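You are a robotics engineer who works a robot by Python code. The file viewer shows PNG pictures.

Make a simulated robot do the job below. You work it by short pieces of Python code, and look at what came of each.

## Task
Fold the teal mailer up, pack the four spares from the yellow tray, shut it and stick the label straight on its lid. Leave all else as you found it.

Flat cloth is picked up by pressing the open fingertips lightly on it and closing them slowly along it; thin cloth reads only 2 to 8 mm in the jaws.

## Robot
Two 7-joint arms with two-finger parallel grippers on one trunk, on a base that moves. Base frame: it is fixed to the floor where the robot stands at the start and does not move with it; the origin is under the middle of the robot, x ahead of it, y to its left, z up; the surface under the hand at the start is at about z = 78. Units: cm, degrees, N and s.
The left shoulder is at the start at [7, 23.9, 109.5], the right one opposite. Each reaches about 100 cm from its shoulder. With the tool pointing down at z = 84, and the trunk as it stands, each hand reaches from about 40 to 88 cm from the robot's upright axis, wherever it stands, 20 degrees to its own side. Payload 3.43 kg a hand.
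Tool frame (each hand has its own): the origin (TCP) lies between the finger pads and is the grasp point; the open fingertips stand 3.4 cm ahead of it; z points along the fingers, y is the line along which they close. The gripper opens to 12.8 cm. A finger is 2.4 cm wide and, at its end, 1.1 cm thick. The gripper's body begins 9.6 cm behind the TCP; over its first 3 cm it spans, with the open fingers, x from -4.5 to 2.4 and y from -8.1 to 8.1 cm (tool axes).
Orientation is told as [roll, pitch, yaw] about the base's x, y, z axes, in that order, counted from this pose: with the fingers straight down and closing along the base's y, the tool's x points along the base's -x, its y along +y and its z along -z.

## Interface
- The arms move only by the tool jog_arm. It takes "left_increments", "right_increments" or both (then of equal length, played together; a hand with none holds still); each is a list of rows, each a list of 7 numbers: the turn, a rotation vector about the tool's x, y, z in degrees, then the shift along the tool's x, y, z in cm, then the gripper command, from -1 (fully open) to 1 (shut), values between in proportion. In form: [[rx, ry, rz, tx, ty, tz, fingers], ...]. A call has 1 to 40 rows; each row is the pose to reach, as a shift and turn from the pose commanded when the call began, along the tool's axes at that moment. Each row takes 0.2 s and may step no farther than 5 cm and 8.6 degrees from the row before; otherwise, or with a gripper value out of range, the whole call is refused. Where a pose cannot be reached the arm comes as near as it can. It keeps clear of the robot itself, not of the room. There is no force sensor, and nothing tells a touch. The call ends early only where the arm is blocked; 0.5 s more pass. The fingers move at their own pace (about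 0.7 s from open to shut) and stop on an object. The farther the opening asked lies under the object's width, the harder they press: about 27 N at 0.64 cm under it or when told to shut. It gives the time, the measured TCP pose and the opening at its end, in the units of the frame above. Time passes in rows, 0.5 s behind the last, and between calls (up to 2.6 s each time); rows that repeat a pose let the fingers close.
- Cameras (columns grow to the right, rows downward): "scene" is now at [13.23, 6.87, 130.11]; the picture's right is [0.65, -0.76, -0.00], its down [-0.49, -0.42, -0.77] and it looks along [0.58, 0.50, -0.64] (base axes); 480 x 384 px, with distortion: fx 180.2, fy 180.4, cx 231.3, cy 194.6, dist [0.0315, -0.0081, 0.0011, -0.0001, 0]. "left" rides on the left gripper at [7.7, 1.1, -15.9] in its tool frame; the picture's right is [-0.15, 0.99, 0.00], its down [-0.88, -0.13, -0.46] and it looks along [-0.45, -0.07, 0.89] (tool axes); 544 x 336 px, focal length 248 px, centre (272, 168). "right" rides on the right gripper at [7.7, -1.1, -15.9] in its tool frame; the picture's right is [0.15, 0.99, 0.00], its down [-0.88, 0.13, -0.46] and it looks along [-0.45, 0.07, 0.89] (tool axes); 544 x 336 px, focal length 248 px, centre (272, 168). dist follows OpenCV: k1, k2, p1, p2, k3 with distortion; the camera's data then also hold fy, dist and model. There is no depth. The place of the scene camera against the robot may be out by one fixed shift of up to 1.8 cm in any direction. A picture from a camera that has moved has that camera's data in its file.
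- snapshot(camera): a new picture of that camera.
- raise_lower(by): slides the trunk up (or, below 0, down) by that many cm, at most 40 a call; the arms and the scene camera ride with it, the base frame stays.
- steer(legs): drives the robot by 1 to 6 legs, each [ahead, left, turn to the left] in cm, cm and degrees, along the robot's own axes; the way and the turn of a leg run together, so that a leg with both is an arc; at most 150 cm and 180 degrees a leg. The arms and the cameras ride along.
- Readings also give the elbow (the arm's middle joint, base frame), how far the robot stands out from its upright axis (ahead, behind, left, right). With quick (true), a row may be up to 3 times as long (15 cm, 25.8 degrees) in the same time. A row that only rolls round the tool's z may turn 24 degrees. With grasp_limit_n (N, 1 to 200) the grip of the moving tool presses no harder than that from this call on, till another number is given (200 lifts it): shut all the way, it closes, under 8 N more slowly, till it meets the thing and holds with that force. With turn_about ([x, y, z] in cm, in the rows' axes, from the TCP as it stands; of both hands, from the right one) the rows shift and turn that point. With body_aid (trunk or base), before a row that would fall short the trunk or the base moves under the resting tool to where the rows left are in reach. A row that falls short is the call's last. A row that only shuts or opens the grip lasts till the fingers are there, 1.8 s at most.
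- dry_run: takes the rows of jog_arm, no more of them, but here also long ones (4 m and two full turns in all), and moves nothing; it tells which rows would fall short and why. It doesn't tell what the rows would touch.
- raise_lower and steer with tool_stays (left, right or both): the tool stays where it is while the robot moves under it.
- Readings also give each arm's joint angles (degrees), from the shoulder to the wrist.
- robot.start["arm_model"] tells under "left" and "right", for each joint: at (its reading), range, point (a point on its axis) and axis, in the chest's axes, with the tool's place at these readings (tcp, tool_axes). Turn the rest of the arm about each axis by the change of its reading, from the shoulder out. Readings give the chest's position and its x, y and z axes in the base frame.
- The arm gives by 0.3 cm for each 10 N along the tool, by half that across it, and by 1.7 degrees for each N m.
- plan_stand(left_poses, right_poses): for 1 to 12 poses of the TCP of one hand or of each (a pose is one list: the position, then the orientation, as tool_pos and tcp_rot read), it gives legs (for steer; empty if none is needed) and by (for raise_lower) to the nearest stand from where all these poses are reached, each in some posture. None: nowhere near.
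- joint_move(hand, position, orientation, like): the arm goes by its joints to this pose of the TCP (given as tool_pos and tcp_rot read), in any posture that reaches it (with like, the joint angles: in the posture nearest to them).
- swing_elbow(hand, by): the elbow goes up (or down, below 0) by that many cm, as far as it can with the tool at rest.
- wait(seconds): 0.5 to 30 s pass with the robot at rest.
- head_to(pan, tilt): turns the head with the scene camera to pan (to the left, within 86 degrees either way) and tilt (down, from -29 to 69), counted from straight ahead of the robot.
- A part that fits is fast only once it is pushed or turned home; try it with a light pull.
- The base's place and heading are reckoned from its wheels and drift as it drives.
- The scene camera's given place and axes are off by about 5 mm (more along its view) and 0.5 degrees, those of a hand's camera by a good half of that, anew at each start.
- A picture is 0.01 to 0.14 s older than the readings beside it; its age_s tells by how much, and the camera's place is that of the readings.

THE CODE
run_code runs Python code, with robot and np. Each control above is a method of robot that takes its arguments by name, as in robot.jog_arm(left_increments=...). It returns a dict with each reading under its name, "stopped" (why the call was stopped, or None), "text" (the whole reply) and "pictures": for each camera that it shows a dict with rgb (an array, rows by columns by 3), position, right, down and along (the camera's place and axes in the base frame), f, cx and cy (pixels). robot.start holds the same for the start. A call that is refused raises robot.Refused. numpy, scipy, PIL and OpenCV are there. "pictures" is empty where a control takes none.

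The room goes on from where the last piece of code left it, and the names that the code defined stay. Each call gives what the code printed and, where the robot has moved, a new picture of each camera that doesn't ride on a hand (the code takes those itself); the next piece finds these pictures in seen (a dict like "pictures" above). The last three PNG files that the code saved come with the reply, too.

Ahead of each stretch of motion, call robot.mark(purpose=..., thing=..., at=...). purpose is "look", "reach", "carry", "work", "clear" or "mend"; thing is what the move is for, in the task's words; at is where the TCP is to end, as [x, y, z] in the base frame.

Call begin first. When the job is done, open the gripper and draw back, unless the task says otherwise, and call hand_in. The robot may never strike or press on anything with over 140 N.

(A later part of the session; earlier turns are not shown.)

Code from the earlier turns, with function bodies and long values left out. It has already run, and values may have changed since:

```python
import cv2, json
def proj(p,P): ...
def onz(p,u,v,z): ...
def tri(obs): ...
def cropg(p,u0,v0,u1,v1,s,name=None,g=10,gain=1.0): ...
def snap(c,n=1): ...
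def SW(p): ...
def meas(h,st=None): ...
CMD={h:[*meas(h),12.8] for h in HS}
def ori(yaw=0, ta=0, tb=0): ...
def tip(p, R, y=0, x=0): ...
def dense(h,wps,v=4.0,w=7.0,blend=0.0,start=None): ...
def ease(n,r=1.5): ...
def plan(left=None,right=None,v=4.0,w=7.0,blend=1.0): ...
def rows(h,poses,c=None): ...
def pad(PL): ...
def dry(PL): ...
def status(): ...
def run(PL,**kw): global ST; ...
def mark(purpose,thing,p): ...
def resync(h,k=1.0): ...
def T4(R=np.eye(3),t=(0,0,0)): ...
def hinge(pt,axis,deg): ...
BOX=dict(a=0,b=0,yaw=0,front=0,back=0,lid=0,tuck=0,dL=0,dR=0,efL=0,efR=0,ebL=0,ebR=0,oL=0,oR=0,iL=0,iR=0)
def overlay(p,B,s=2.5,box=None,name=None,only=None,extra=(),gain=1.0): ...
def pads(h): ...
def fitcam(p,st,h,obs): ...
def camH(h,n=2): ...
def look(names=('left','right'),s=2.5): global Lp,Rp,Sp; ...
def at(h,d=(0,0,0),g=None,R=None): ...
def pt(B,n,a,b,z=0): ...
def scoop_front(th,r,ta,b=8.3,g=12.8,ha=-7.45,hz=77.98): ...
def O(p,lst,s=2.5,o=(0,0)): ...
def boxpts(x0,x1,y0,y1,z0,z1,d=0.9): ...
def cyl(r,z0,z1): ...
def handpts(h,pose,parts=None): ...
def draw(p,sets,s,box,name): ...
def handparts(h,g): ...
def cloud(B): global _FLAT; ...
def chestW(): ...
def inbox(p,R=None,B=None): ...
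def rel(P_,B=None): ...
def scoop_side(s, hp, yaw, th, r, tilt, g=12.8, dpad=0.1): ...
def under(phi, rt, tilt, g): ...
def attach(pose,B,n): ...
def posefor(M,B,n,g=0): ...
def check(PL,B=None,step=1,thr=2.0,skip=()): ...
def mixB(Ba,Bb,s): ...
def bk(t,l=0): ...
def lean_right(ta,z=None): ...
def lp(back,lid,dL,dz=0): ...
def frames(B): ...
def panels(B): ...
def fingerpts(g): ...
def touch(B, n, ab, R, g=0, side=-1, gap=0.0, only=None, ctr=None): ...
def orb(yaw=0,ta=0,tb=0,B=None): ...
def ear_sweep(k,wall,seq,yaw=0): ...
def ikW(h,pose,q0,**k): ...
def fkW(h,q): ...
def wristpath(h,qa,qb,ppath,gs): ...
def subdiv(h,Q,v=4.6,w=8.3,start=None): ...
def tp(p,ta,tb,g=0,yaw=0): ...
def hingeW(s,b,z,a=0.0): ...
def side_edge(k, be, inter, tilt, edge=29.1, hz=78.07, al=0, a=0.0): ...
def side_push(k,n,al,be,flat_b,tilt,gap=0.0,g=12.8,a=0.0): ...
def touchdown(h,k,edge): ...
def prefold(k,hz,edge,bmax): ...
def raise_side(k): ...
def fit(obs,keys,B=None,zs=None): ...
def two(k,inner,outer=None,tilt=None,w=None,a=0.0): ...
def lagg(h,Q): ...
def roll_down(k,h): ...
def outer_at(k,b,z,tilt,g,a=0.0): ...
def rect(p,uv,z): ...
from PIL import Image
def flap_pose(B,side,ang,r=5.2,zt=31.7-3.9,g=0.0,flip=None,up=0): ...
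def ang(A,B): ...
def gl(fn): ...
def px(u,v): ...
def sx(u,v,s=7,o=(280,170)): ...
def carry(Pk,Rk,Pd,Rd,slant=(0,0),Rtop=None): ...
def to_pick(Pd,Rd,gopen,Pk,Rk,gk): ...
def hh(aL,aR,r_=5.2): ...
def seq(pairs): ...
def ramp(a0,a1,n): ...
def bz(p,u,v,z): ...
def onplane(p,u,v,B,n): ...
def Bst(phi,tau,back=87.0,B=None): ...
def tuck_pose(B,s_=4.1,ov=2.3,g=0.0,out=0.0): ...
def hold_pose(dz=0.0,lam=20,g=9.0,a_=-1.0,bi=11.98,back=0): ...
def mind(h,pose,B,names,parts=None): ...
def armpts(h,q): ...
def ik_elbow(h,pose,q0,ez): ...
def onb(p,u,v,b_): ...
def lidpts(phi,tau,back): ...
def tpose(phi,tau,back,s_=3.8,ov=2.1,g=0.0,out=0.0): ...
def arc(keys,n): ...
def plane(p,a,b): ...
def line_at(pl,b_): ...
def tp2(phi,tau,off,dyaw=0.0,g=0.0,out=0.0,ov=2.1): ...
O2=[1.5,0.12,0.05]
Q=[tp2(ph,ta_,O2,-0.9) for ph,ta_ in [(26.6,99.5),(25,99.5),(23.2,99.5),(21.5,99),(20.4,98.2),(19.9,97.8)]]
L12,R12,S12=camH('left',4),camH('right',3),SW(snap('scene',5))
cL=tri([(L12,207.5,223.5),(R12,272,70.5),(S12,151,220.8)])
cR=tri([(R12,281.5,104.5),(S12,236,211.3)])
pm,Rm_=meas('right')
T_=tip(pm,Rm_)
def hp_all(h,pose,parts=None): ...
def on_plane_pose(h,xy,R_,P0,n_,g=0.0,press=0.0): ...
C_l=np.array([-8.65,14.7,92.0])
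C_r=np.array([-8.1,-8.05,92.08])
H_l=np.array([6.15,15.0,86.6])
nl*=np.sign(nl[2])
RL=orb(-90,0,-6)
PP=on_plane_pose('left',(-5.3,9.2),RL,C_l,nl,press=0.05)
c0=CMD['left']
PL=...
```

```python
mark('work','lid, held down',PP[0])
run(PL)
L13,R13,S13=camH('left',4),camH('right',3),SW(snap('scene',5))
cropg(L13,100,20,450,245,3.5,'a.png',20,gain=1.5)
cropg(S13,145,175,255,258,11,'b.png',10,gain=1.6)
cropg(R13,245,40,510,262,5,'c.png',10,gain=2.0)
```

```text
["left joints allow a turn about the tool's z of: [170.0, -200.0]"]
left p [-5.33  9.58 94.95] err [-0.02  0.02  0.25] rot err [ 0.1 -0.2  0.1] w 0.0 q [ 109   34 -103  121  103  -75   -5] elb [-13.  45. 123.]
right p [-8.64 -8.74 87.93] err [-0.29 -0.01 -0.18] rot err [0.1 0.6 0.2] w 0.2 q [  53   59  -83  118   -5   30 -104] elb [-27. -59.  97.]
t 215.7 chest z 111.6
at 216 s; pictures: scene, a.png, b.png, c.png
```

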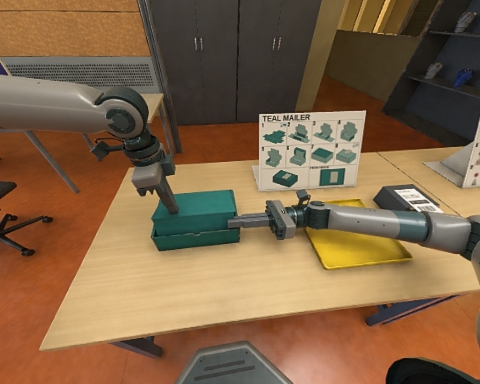

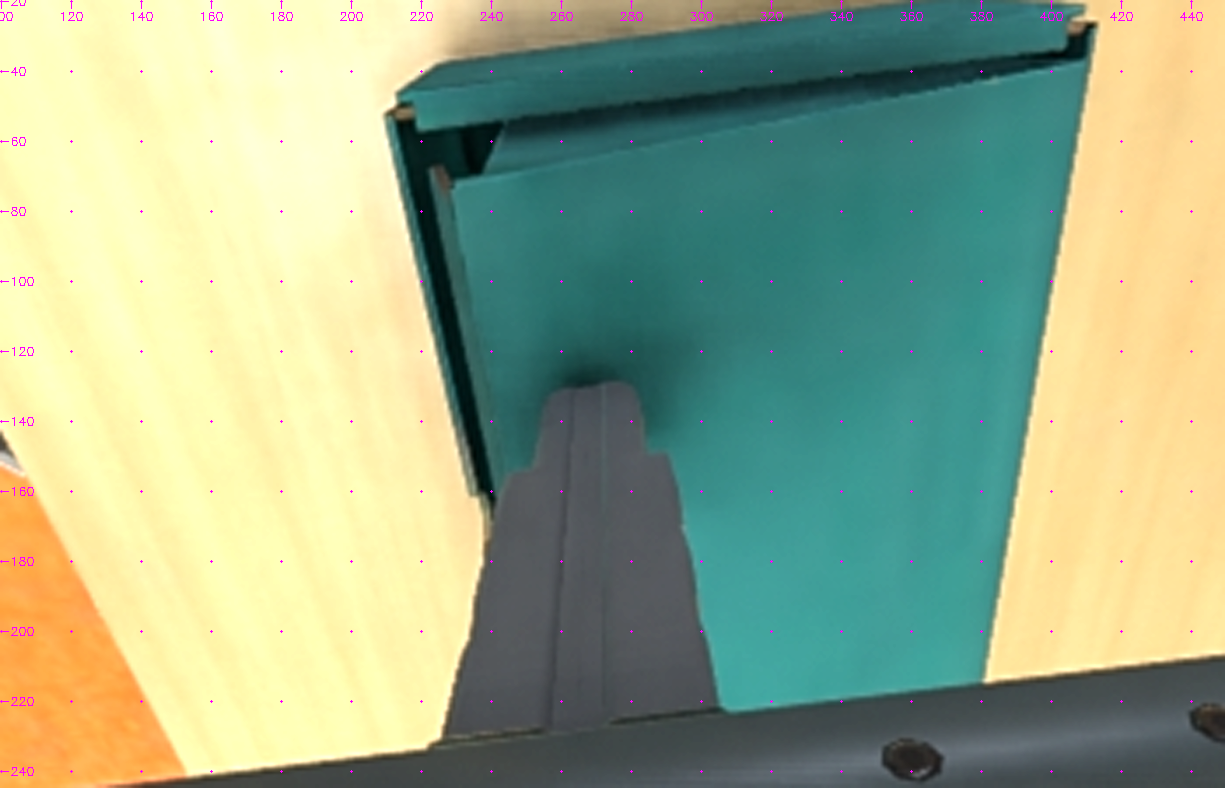

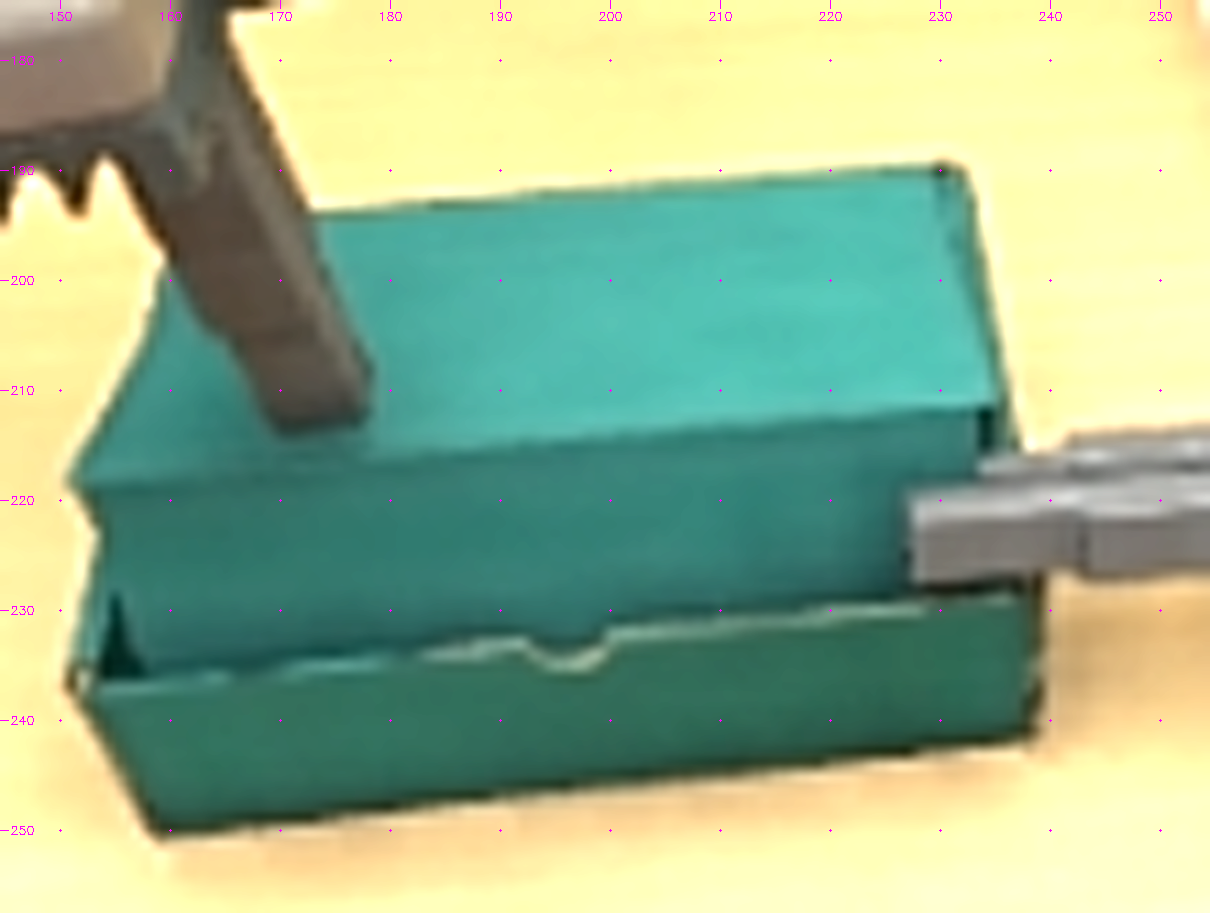

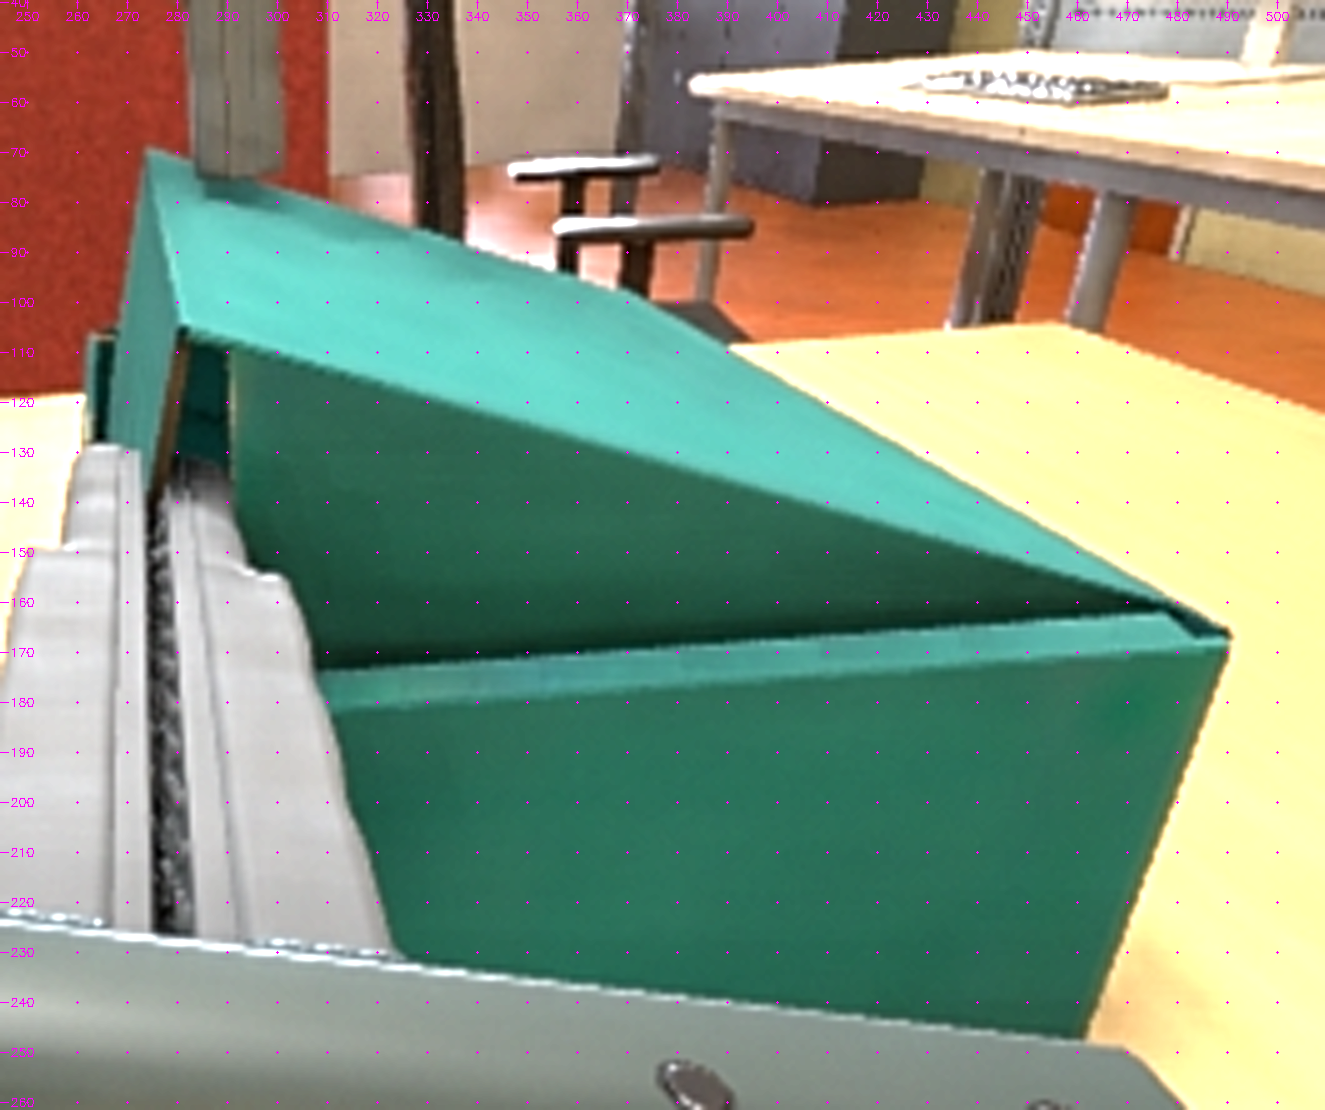

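```python
cL=tri([(L13,229.5,71.5),(R13,274,69.5),(S13,151,218.6)]); print('crease L',cL)
cL2=tri([(L13,229.5,71.5),(R13,274,69.5)]); print(cL2)
pm,Rm_=meas('right'); T_=tip(pm,Rm_); print('crease by hand',T_+3.8*Rm_[:,0], inbox(onb(R13,281.5,104.5,-11.4)))
print('hinge L',onz(L13,409,37,86.55),onz(L13,381.5,214,86.55),'hinge R',onz(R13,478,160,86.55))
print('front wall L',onz(L13,211,52,86.35),onz(L13,235,160,86.35),'left wall',onz(L13,213,46,86.5),onz(L13,409,21,86.5))
C_l=cL2[0]; H_l=onz(L13,409,37,86.55); C_r=inbox(onb(R13,281.5,104.5,-11.4))
nl=np.cross(C_r-C_l,H_l-C_l); nl/=np.linalg.norm(nl); nl*=np.sign(nl[2]); print(nl)
pl_,Rl_=meas('left'); print('gap',((hp_all('left',[pl_,Rl_,0.0])-C_l)@nl).min())
print('fingertip in R13',proj(R13,tip(pl_,Rl_,0,-1.2)))
```

```text
crease L (array([-7.61, 15.  , 91.73]), [array([-0.1,  3.2]), array([-0.3,  1.7]), array([-1. , -0.6])])
(array([-7.54, 15.25, 91.94]), [array([-0.2,  0. ]), array([0.1, 0. ])])
crease by hand [ -7.86 -12.16  91.63] [-7.66 -7.94 92.02]
hinge L [ 7.28 15.06 86.55] [ 7.48 -5.68 86.55] hinge R [ 7.19 -7.7  86.55]
front wall L [-9.71 15.95 86.35] [-9.8   4.8  86.35] left wall [-9.39 16.41 86.5 ] [ 7.09 16.27 86.5 ]
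[0.34 0.   0.94]
gap -0.09826566962337843
fingertip in R13 [288.85  17.69]
at 216 s; pictures: none, as the robot has not moved
```

```python
print(pl_,tip(pl_,Rl_),tip(pl_,Rl_,0,-1.2))
H_=hp_all('left',[pl_,Rl_,0.0]); H_=H_[H_[:,2]<95]
UV=np.array([proj(R13,x) for x in H_]); print(UV.min(0),UV.max(0))
im_=R13['rgb'].astype(np.uint8)[30:130,245:345]; im_=cv2.resize(im_,None,fx=10,fy=10,interpolation=cv2.INTER_CUBIC); im_=np.clip(im_*1.6,0,255).astype(np.uint8)
for u,v in UV: cv2.circle(im_,(int((u-245+.5)*10),int((v-30+.5)*10)),2,(255,0,255),-1)
Image.fromarray(im_).save('a.png')
UV=np.array([proj(S13,x) for x in H_])
im_=S13['rgb'].astype(np.uint8)[180:230,150:200]; im_=cv2.resize(im_,None,fx=16,fy=16,interpolation=cv2.INTER_CUBIC); im_=np.clip(im_*1.6,0,255).astype(np.uint8)
for u,v in UV: cv2.circle(im_,(int((u-150+.5)*16),int((v-180+.5)*16)),2,(255,0,255),-1)
Image.fromarray(im_).save('b.png')
```

```text
[-5.33  9.58 94.95] [-5.35  9.93 98.33] [-5.38 11.12 98.21]
[281.92  46.56] [302.64  76.97]
at 216 s; pictures: a.png, b.png
```

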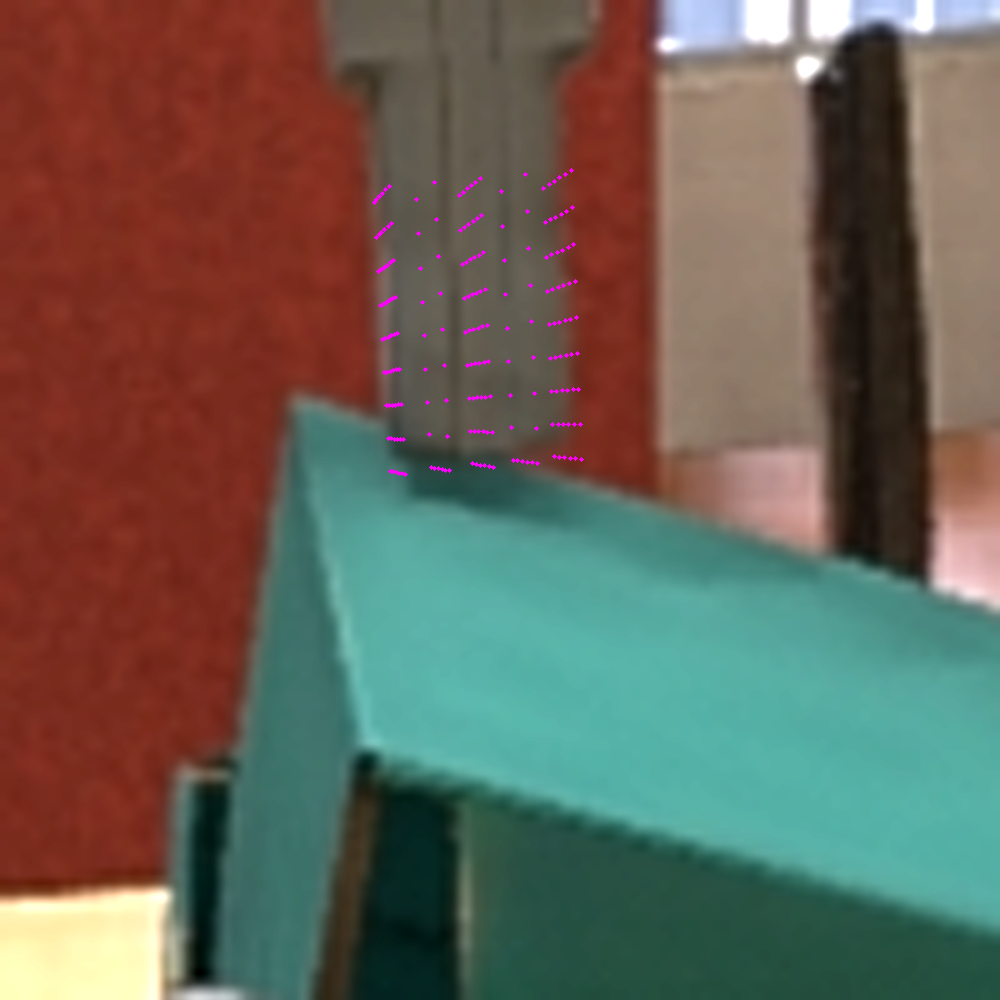

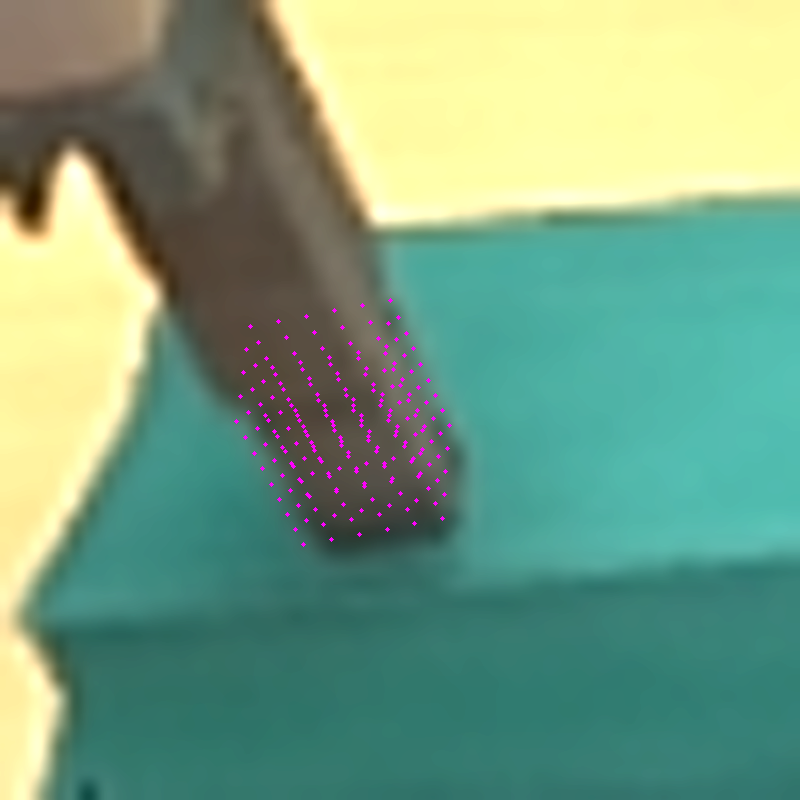

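```python
cr=CMD['right']; cl=CMD['left']
nout=np.array([-0.978,0,0.21])
Rr=[[cr[0]+[0,0,0.1],cr[1],0.0],[cr[0]+[0,0,0.15]+0.2*nout,cr[1],0.0],[cr[0]+[0,0,0.2]+0.55*nout,cr[1],1.1],[cr[0]+[0,0,0.2]+0.6*nout,cr[1],1.1],
    [cr[0]+[0,-1.5,0.25]+0.6*nout,cr[1],1.1],[cr[0]+[0,-4,0.5]+0.6*nout,cr[1],1.1],[cr[0]+[0,-6,1.0]+0.6*nout,cr[1],1.1]]
Ll=[[cl[0]+[-0.05,0,-0.25],cl[1],0.0]]+[[cl[0]+[-0.1,0,-0.45],cl[1],0.0]]*6
mark('clear','tuck flap (left hand holds the lid down)',Rr[-1][0])
run({'right':Rr,'left':Ll})
L14,R14,S14=camH('left',3),camH('right',3),SW(snap('scene',4))
cropg(L14,100,10,450,245,3.5,'a.png',20,gain=1.5)
cropg(S14,145,175,255,258,11,'b.png',10,gain=1.6)
cropg(R14,235,40,510,262,4.5,'c.png',10,gain=2.0)
```

```text
["left joints allow a turn about the tool's z of: [170.0, -200.0]", "right joints allow a turn about the tool's z of: [320.0, -130.0]"]
left p [-5.55  9.49 94.56] err [-0.14 -0.06  0.31] rot err [-0.1 -0.1  0.2] w 0.0 q [ 109   34 -103  121  103  -74   -5] elb [-13.  45. 123.]
right p [ -9.34 -14.58  89.2 ] err [-0.41  0.15 -0.04] rot err [-0.2  0.3 -0. ] w 1.1 q [  52   66  -81  118   -5   37 -103] elb [-32. -62. 100.]
t 217.7 chest z 111.59
at 218 s; pictures: scene, a.png, b.png, c.png
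```

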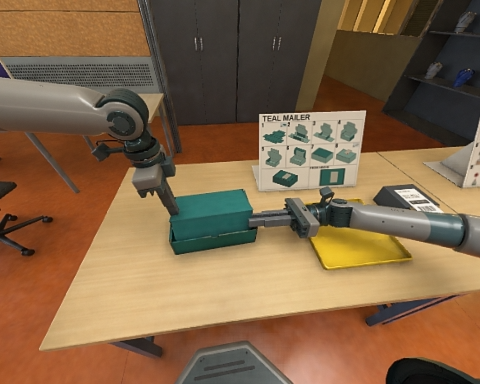

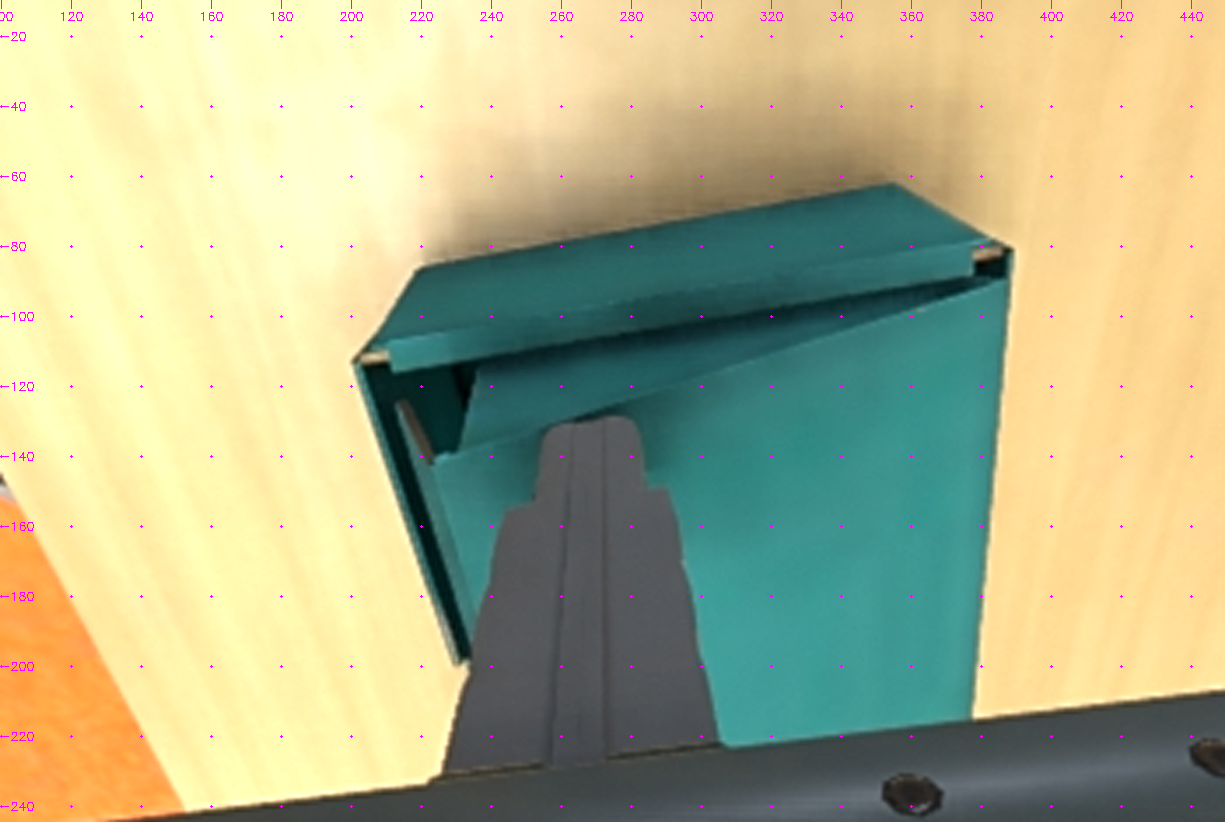

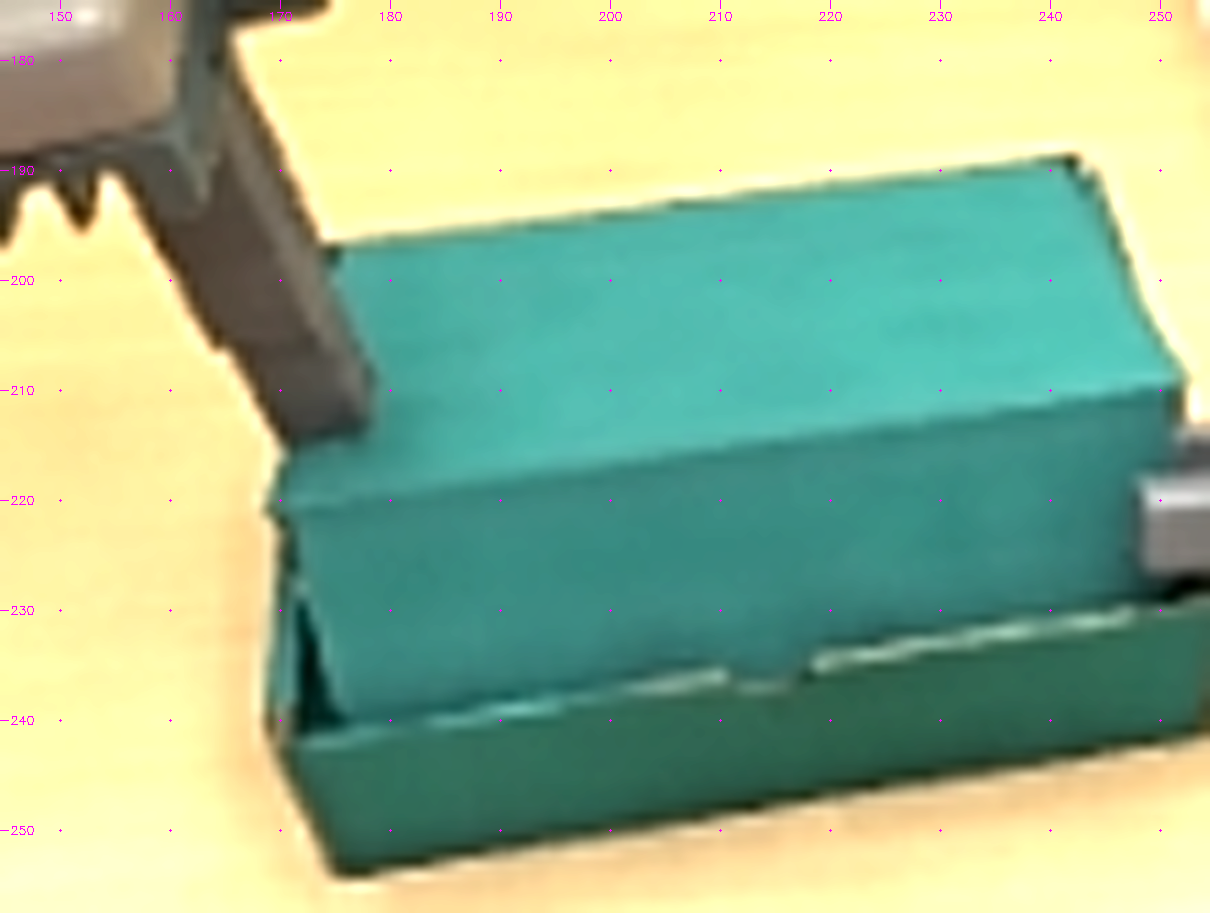

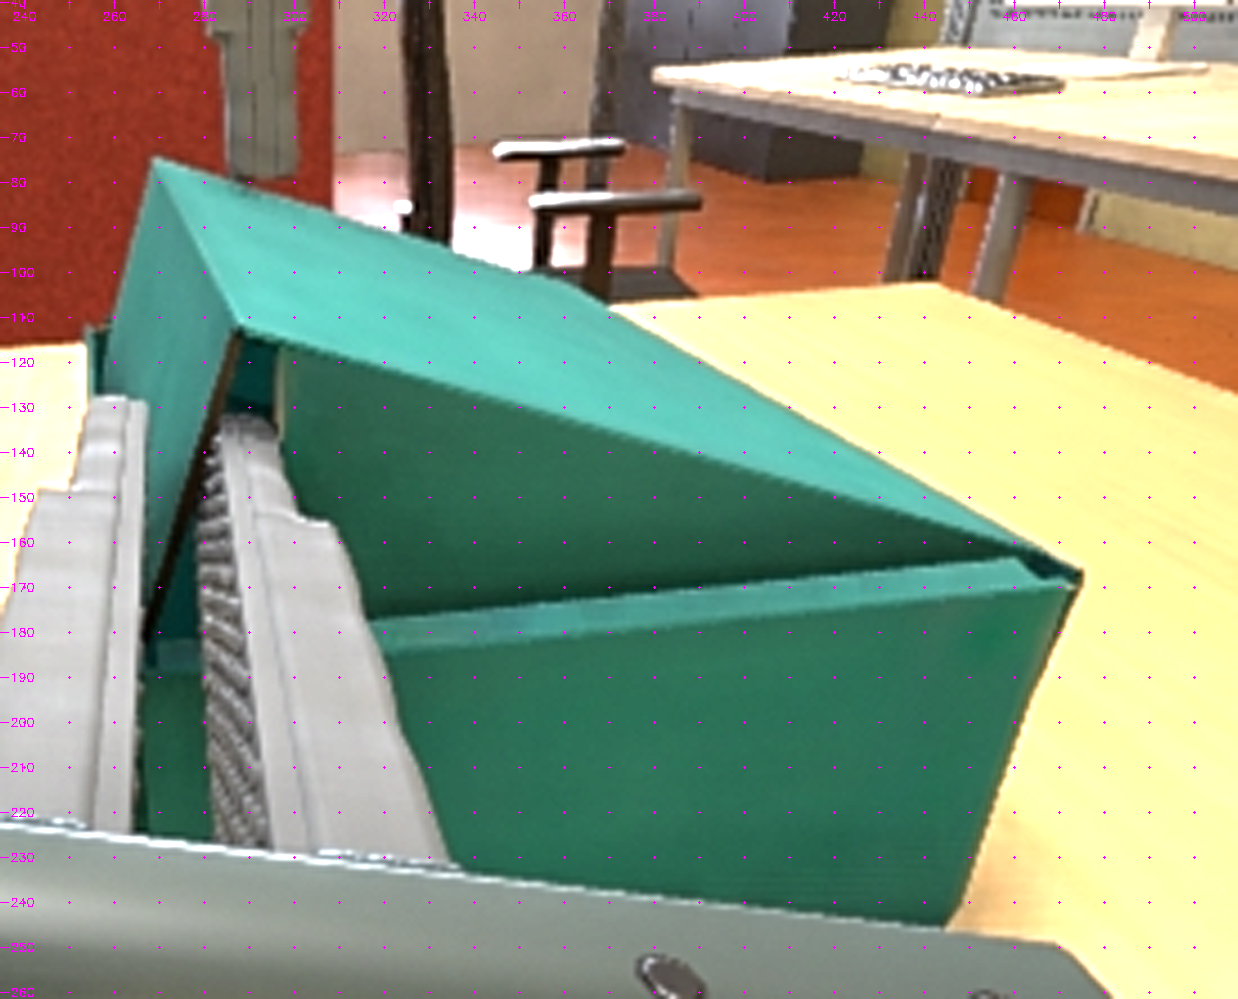

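```python
cL2=tri([(L14,224,141.5),(R14,269,74.5)]); print('crease L',cL2)
print('hinge L',onz(L14,387,89,86.55),onz(L14,377.5,214,86.55),'hinge R',onz(R14,466,162,86.55))
print('front wall L',onz(L14,201,112.5,86.35),onz(L14,230.5,199,86.35),'left wall',onz(L14,212,106.5,86.5),onz(L14,378,79,86.5),onz(L14,219,86,78.1),onz(L14,355,62,78.1))
cR=tri([(R14,288,111.5),(S14,252,209.3)]); print('crease R',cR)
pm,Rm_=meas('right'); print('right fingertip',pm+3.4*Rm_[:,2]); pl_,Rl_=meas('left'); print('left fingertip',pl_+3.4*Rl_[:,2])
cropg(R14,245,100,325,200,10,'c.png',10,gain=2.2)
```

```text
crease L (array([-9.13, 10.27, 92.04]), [array([ 0.1, -0. ]), array([-0., -0.])])
hinge L [ 5.54 11.   86.55] [ 6.54 -5.09 86.55] hinge R [  6.95 -12.    86.55]
front wall L [-12.1   10.83  86.35] [-11.52  -0.35  86.35] left wall [-10.86  11.33  86.5 ] [ 4.63 12.   86.5 ] [-11.6   11.03  78.1 ] [ 5.09 11.83 78.1 ]
crease R (array([ -8.17, -12.81,  92.09]), [array([-2.3,  2.2]), array([-0.2, -0.8])])
right fingertip [ -9.26 -11.18  89.19]
left fingertip [-5.53  9.13 91.18]
at 218 s; pictures: c.png
```

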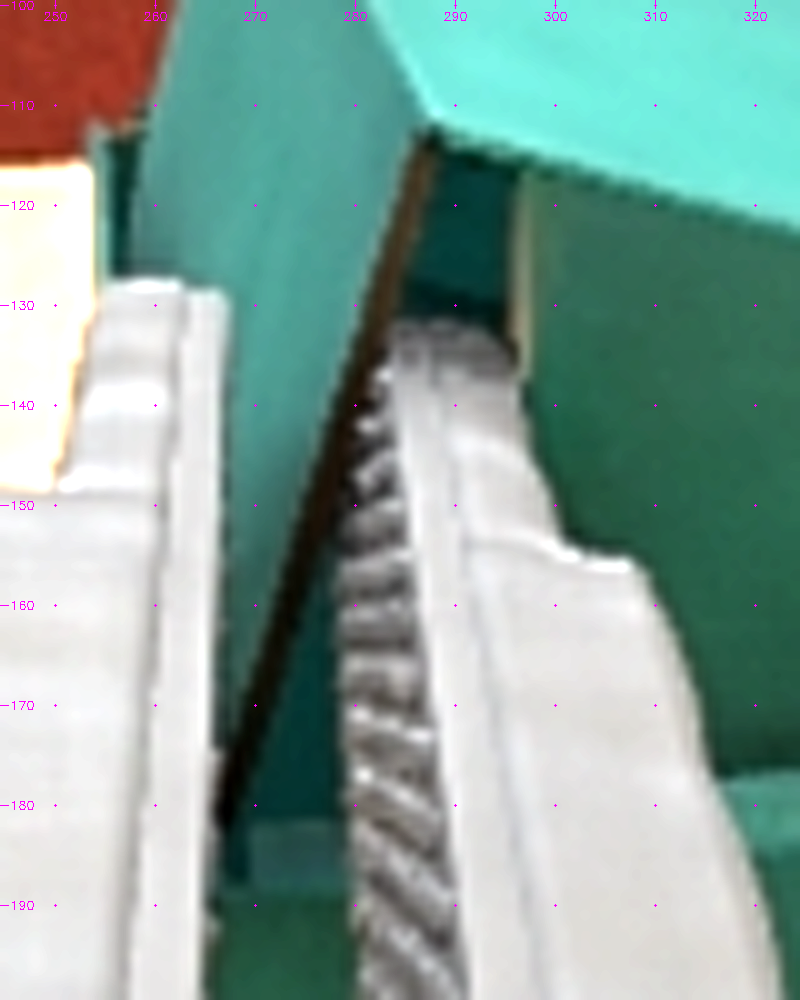

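```python
cr=CMD['right']; cl=CMD['left']
Rr=[[cr[0]+d_,cr[1],1.1] for d_ in np.array([[-0.02,0,-0.4],[-0.05,0,-0.85],[-0.05,0,-0.9],[-0.02,-0.6,-0.9],[0.04,-1.6,-0.9],[0.1,-3.0,-0.8],[0.1,-4.2,-0.4]])]
Ll=[[cl[0]+d_,cl[1],0.0] for d_ in np.array([[0.03,-0.8,0],[0.05,-2.0,0],[0.05,-3.0,0],[0.05,-3.3,0],[0.05,-3.3,0],[0.05,-3.3,0],[0.05,-3.3,0]])]
mark('mend','tuck flap: free the finger',Rr[-1][0])
run({'right':Rr,'left':Ll})
L15,R15,S15=camH('left',3),camH('right',3),SW(snap('scene',4))
cropg(L15,100,10,450,245,3.5,'a.png',20,gain=1.5)
cropg(S15,160,175,280,258,10,'b.png',10,gain=1.6)
cropg(R15,235,40,510,262,4.5,'c.png',10,gain=2.0)
```

```text
["left joints allow a turn about the tool's z of: [170.0, -200.0]", "right joints allow a turn about the tool's z of: [310.0, -130.0]"]
left p [-5.35  6.38 94.03] err [ 0.01  0.12 -0.22] rot err [ 0.2 -0.2  0.1] w 0.0 q [ 109   29 -103  119  103  -74   -2] elb [-11.  42. 124.]
right p [ -9.11 -19.02  88.95] err [-0.28 -0.1   0.11] rot err [ 0.   0.2 -0.1] w 1.07 q [  53   70  -82  114   -3   44 -106] elb [-33. -64. 101.]
t 220.4 chest z 111.51
at 220 s; pictures: scene, a.png, b.png, c.png
```

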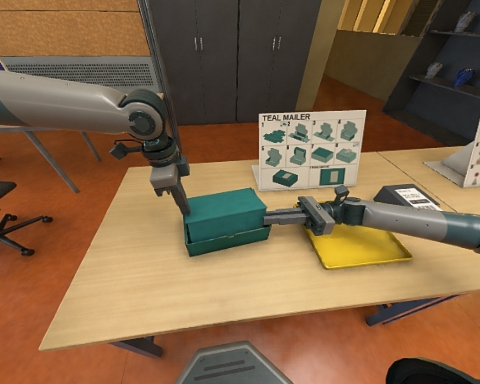

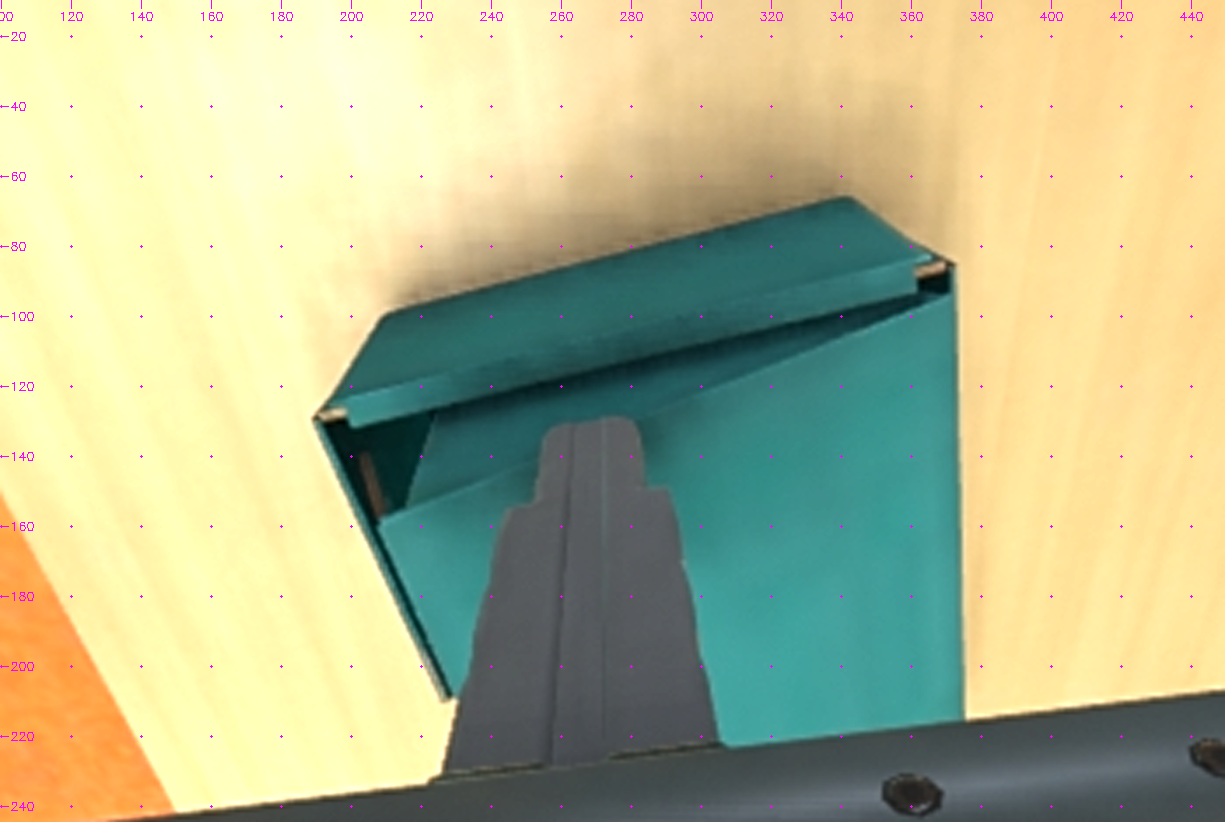

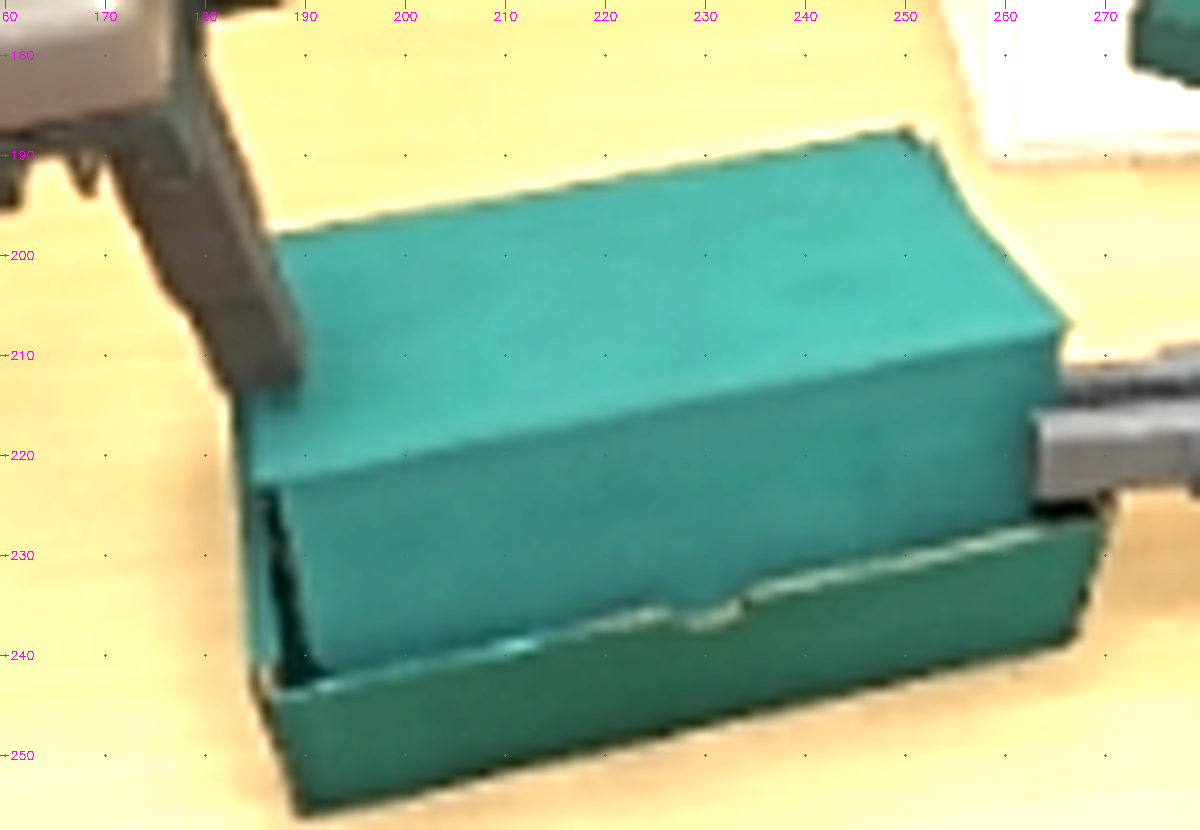

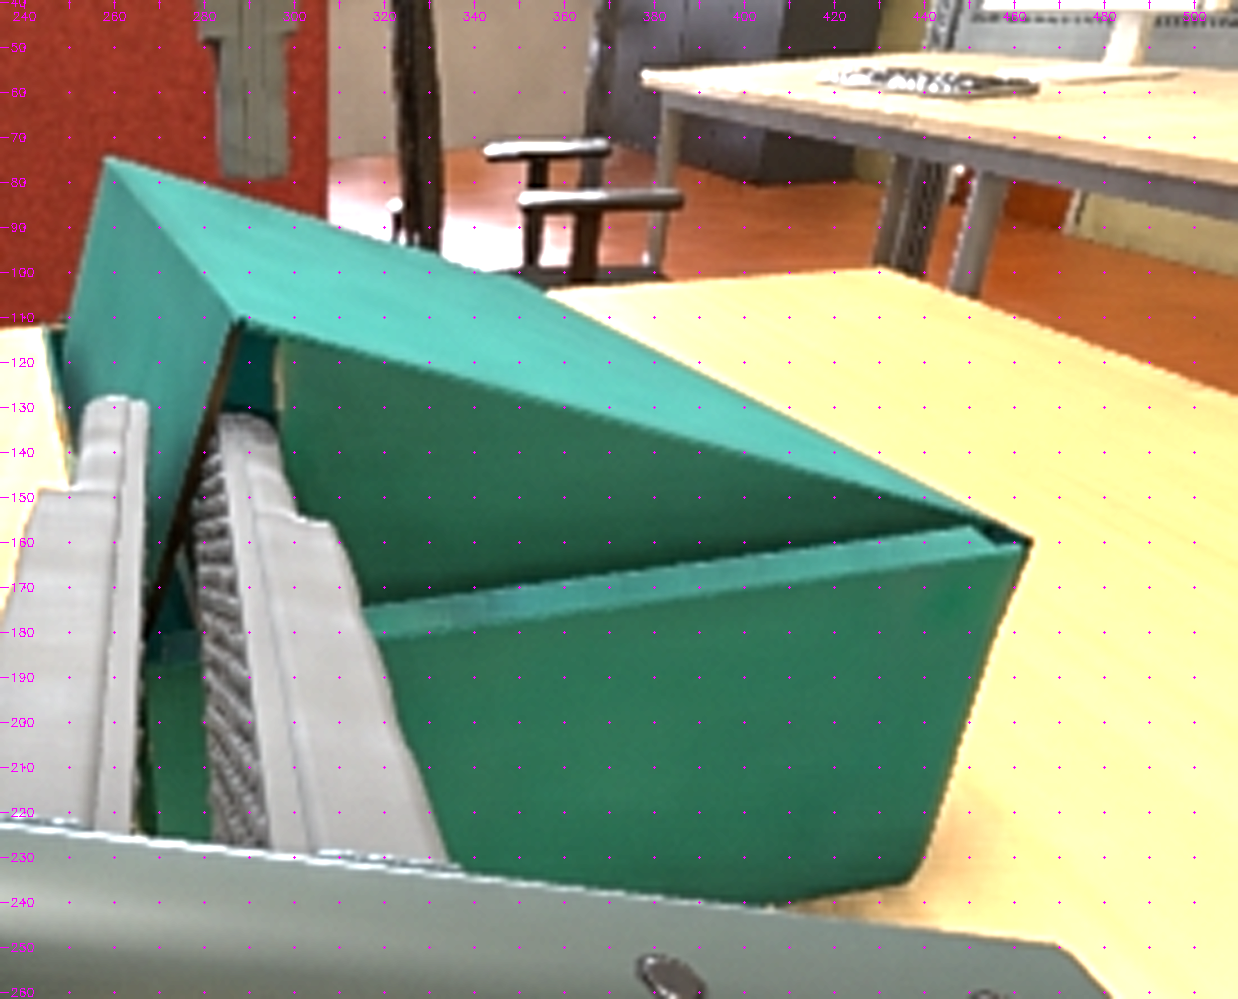

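```python
cropg(L15,180,105,260,175,12,'a.png',10,gain=2.0)
cropg(L15,320,55,390,115,12,'b.png',10,gain=2.0)
cL2=tri([(L15,208,158.5),(R15,258,74)]); print('crease L',cL2)
print('hinge L',onz(L15,372,93,86.55),onz(L15,375,214,86.55),'hinge R',onz(R15,455,156,86.55))
print('front wall L',onz(L15,190,129,86.35),onz(L15,227,209,86.35),'left wall bottom',onz(L15,210,99,78.1),onz(L15,342,66,78.1))
cR=tri([(R15,288,110),(S15,266,206.8)]); print('crease R',cR)
pm,Rm_=meas('right'); print('right fingertip',pm+3.4*Rm_[:,2]); pl_,Rl_=meas('left'); print('left fingertip',pl_+3.4*Rl_[:,2])
```

```text
crease L (array([-10.46,   5.93,  92.  ]), [array([ 0.2, -0. ]), array([-0.1, -0. ])])
hinge L [ 4.21  7.7  86.55] [ 6.11 -7.79 86.55] hinge R [  6.81 -15.79  86.55]
front wall L [-13.33   6.28  86.35] [-12.    -4.63  86.35] left wall bottom [-12.82   6.56  78.1 ] [ 3.64  8.46 78.1 ]
crease R (array([ -7.77, -17.04,  91.85]), [array([-1.8,  1.7]), array([-0.1, -0.6])])
right fingertip [ -9.03 -15.63  88.95]
left fingertip [-5.33  6.03 90.65]
at 220 s; pictures: a.png, b.png
```

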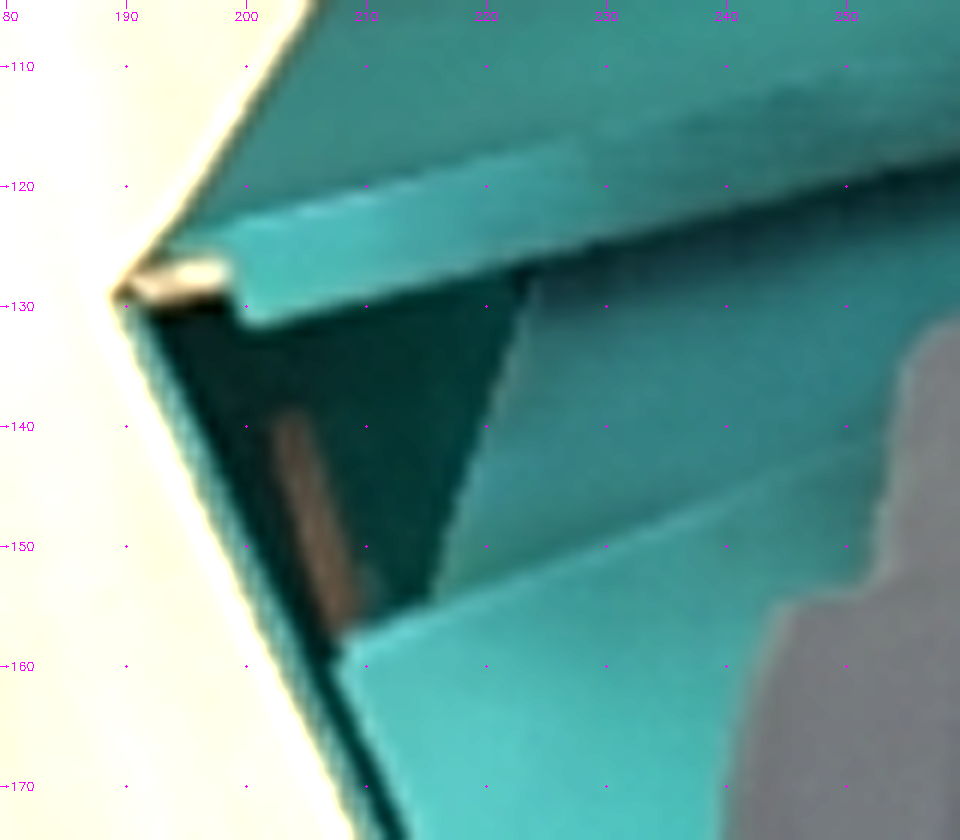

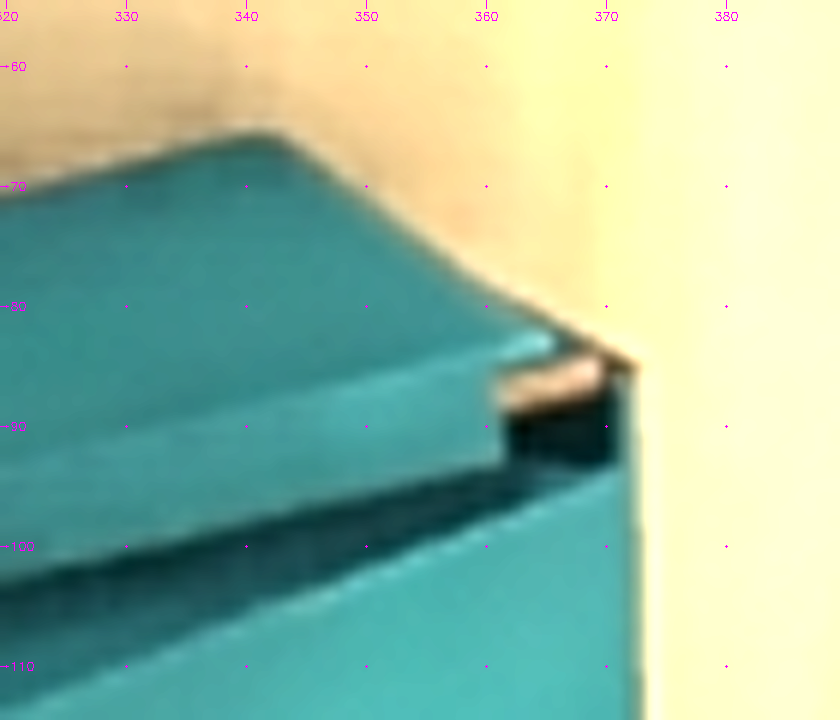

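```python
e1,e2=onz(L15,194,124.5,86.5),onz(L15,365.5,82.3,86.5); print(e1,e2,np.degrees(np.arctan2(*(e2-e1)[1::-1])))
yw=6.75; ea_=np.array([np.cos(np.radians(yw)),np.sin(np.radians(yw)),0]); eb_=np.array([-ea_[1],ea_[0],0])
mid=(onz(L15,210,99,78.1)+onz(L15,342,66,78.1))/2; c_=mid-12.48*eb_
BOX.update(a=c_[0],b=c_[1],yaw=yw,back=85,front=85,lid=74.7,tuck=89); print(BOX)
print(rel(e1),rel(e2),rel(cL2[0]),rel(onz(L15,372,93,86.55)),rel(onz(L15,190,129,86.35)),rel(pt(BOX,'lid',32.3,11.3,-0.2)))
EB=(rel(e1)[1]+rel(e2)[1])/2
def Mpose(w_=11.0,lean=20,gam=45,a_=-6.3,dz=0.0,back=0.0,db=0.0):
    R_=orb(-90-gam,0,-lean); F_=inbox([a_,EB+db,86.5+dz])
    return [F_+(w_/2+0.4)*R_[:,1]-(3.4+back)*R_[:,2],R_,w_]
M0=Mpose(); print(M0)
def lidgap(pose,phi,Ha=8.9,Hz=86.55):
    H_=np.array([rel(x) for x in hp_all('left',pose)]); H_=H_[(np.abs(H_[:,1])<11.4)&(H_[:,0]<Ha)&(H_[:,0]>-6.5)]
    return round(float((H_[:,2]-(Hz+(Ha-H_[:,0])*np.tan(np.radians(phi)))).min()),2) if len(H_) else None
print(lidgap(M0,20.3),lidgap(M0,17.6),mind('left',M0,BOX,['dL','tuck','front','efL']))
cl=CMD['left']
PL=plan(left=[(cl[0]+[0,0.6,2.0],orb(-102,0,-8),2.5),(Mpose(back=5)[0]+[0,0.5,0],orb(-126,0,-17),10.0),tuple(Mpose(back=2)),tuple(Mpose(back=0.3))+(1.2,)],v=2.6)
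for i,q in enumerate(PL['left']): print(i,np.round(q[0],1),round(q[2],1),lidgap(q,20.3),mind('left',q,BOX,['lid','dL','tuck','oL']))
check(PL,BOX,thr=4,skip=('lid','dL','tuck','oL','iL','efL','ebL','front','back')); print(dry(PL)['text'][:80])
```

```text
[-12.75   6.75  86.5 ] [ 3.55  8.73 86.5 ] 6.940284354821529
{'a': np.float64(-3.1226949138279916), 'b': np.float64(-4.881871743672918), 'yaw': 6.75, 'front': 85, 'back': 85, 'lid': 74.7, 'tuck': 89, 'dL': 90, 'dR': 90, 'efL': 90, 'efR': 90, 'ebL': 90, 'ebR': 90, 'oL': 90, 'oR': 90, 'iL': 180, 'iR': 180}
[-8.19 12.68 86.5 ] [ 8.22 12.74 86.5 ] [-6.02 11.6  92.  ] [ 8.76 11.63 86.55] [-8.83 12.28 86.35] [-6.15 11.3  92.03]
[array([-6.41,  4.75, 91.12]), array([[ 0.62,  0.78,  0.04],
       [ 0.74, -0.58, -0.34],
       [-0.24,  0.24, -0.94]]), 11.0]
0.04 0.42 {'dL': 1.1, 'tuck': 1.29, 'front': 1.24, 'efL': 0.58}
0 [-5.4  6.5 95.2] 1.1 0.99 {'lid': 1.11, 'dL': 1.13, 'tuck': 3.49, 'oL': 5.2}
1 [-5.5  6.8 95.9] 3.3 1.32 {'lid': 1.42, 'dL': 1.43, 'tuck': 2.35, 'oL': 5.93}
2 [-5.8  6.9 96.1] 5.2 1.19 {'lid': 1.1, 'dL': 1.11, 'tuck': 1.39, 'oL': 5.99}
3 [-6.1  6.9 96. ] 7.1 3.78 {'lid': 0.96, 'dL': 0.99, 'tuck': 1.18, 'oL': 5.79}
4 [-6.4  6.8 95.7] 9.0 3.95 {'lid': 1.18, 'dL': 1.38, 'tuck': 1.43, 'oL': 5.39}
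5 [-6.5  6.3 94.7] 10.3 3.34 {'lid': 1.81, 'dL': 1.83, 'tuck': 1.65, 'oL': 4.18}
6 [-6.5  5.6 93.2] 11.0 2.11 {'lid': 2.15, 'dL': 1.7, 'tuck': 1.41, 'oL': 2.47}
7 [-6.4  5.  91.9] 11.0 0.83 {'lid': 0.98, 'dL': 1.29, 'tuck': 1.29, 'oL': 1.01}
8 [-6.4  4.9 91.4] 11.0 0.32 {'lid': 0.53, 'dL': 1.16, 'tuck': 1.28, 'oL': 0.48}
end q {'left': (array([100,  36, -98, 125,  93, -63, -41]), array([-12.,  46., 117.]))}
9 rows; every row is in reach
every row is in reach
at 220 s; pictures: scene
```

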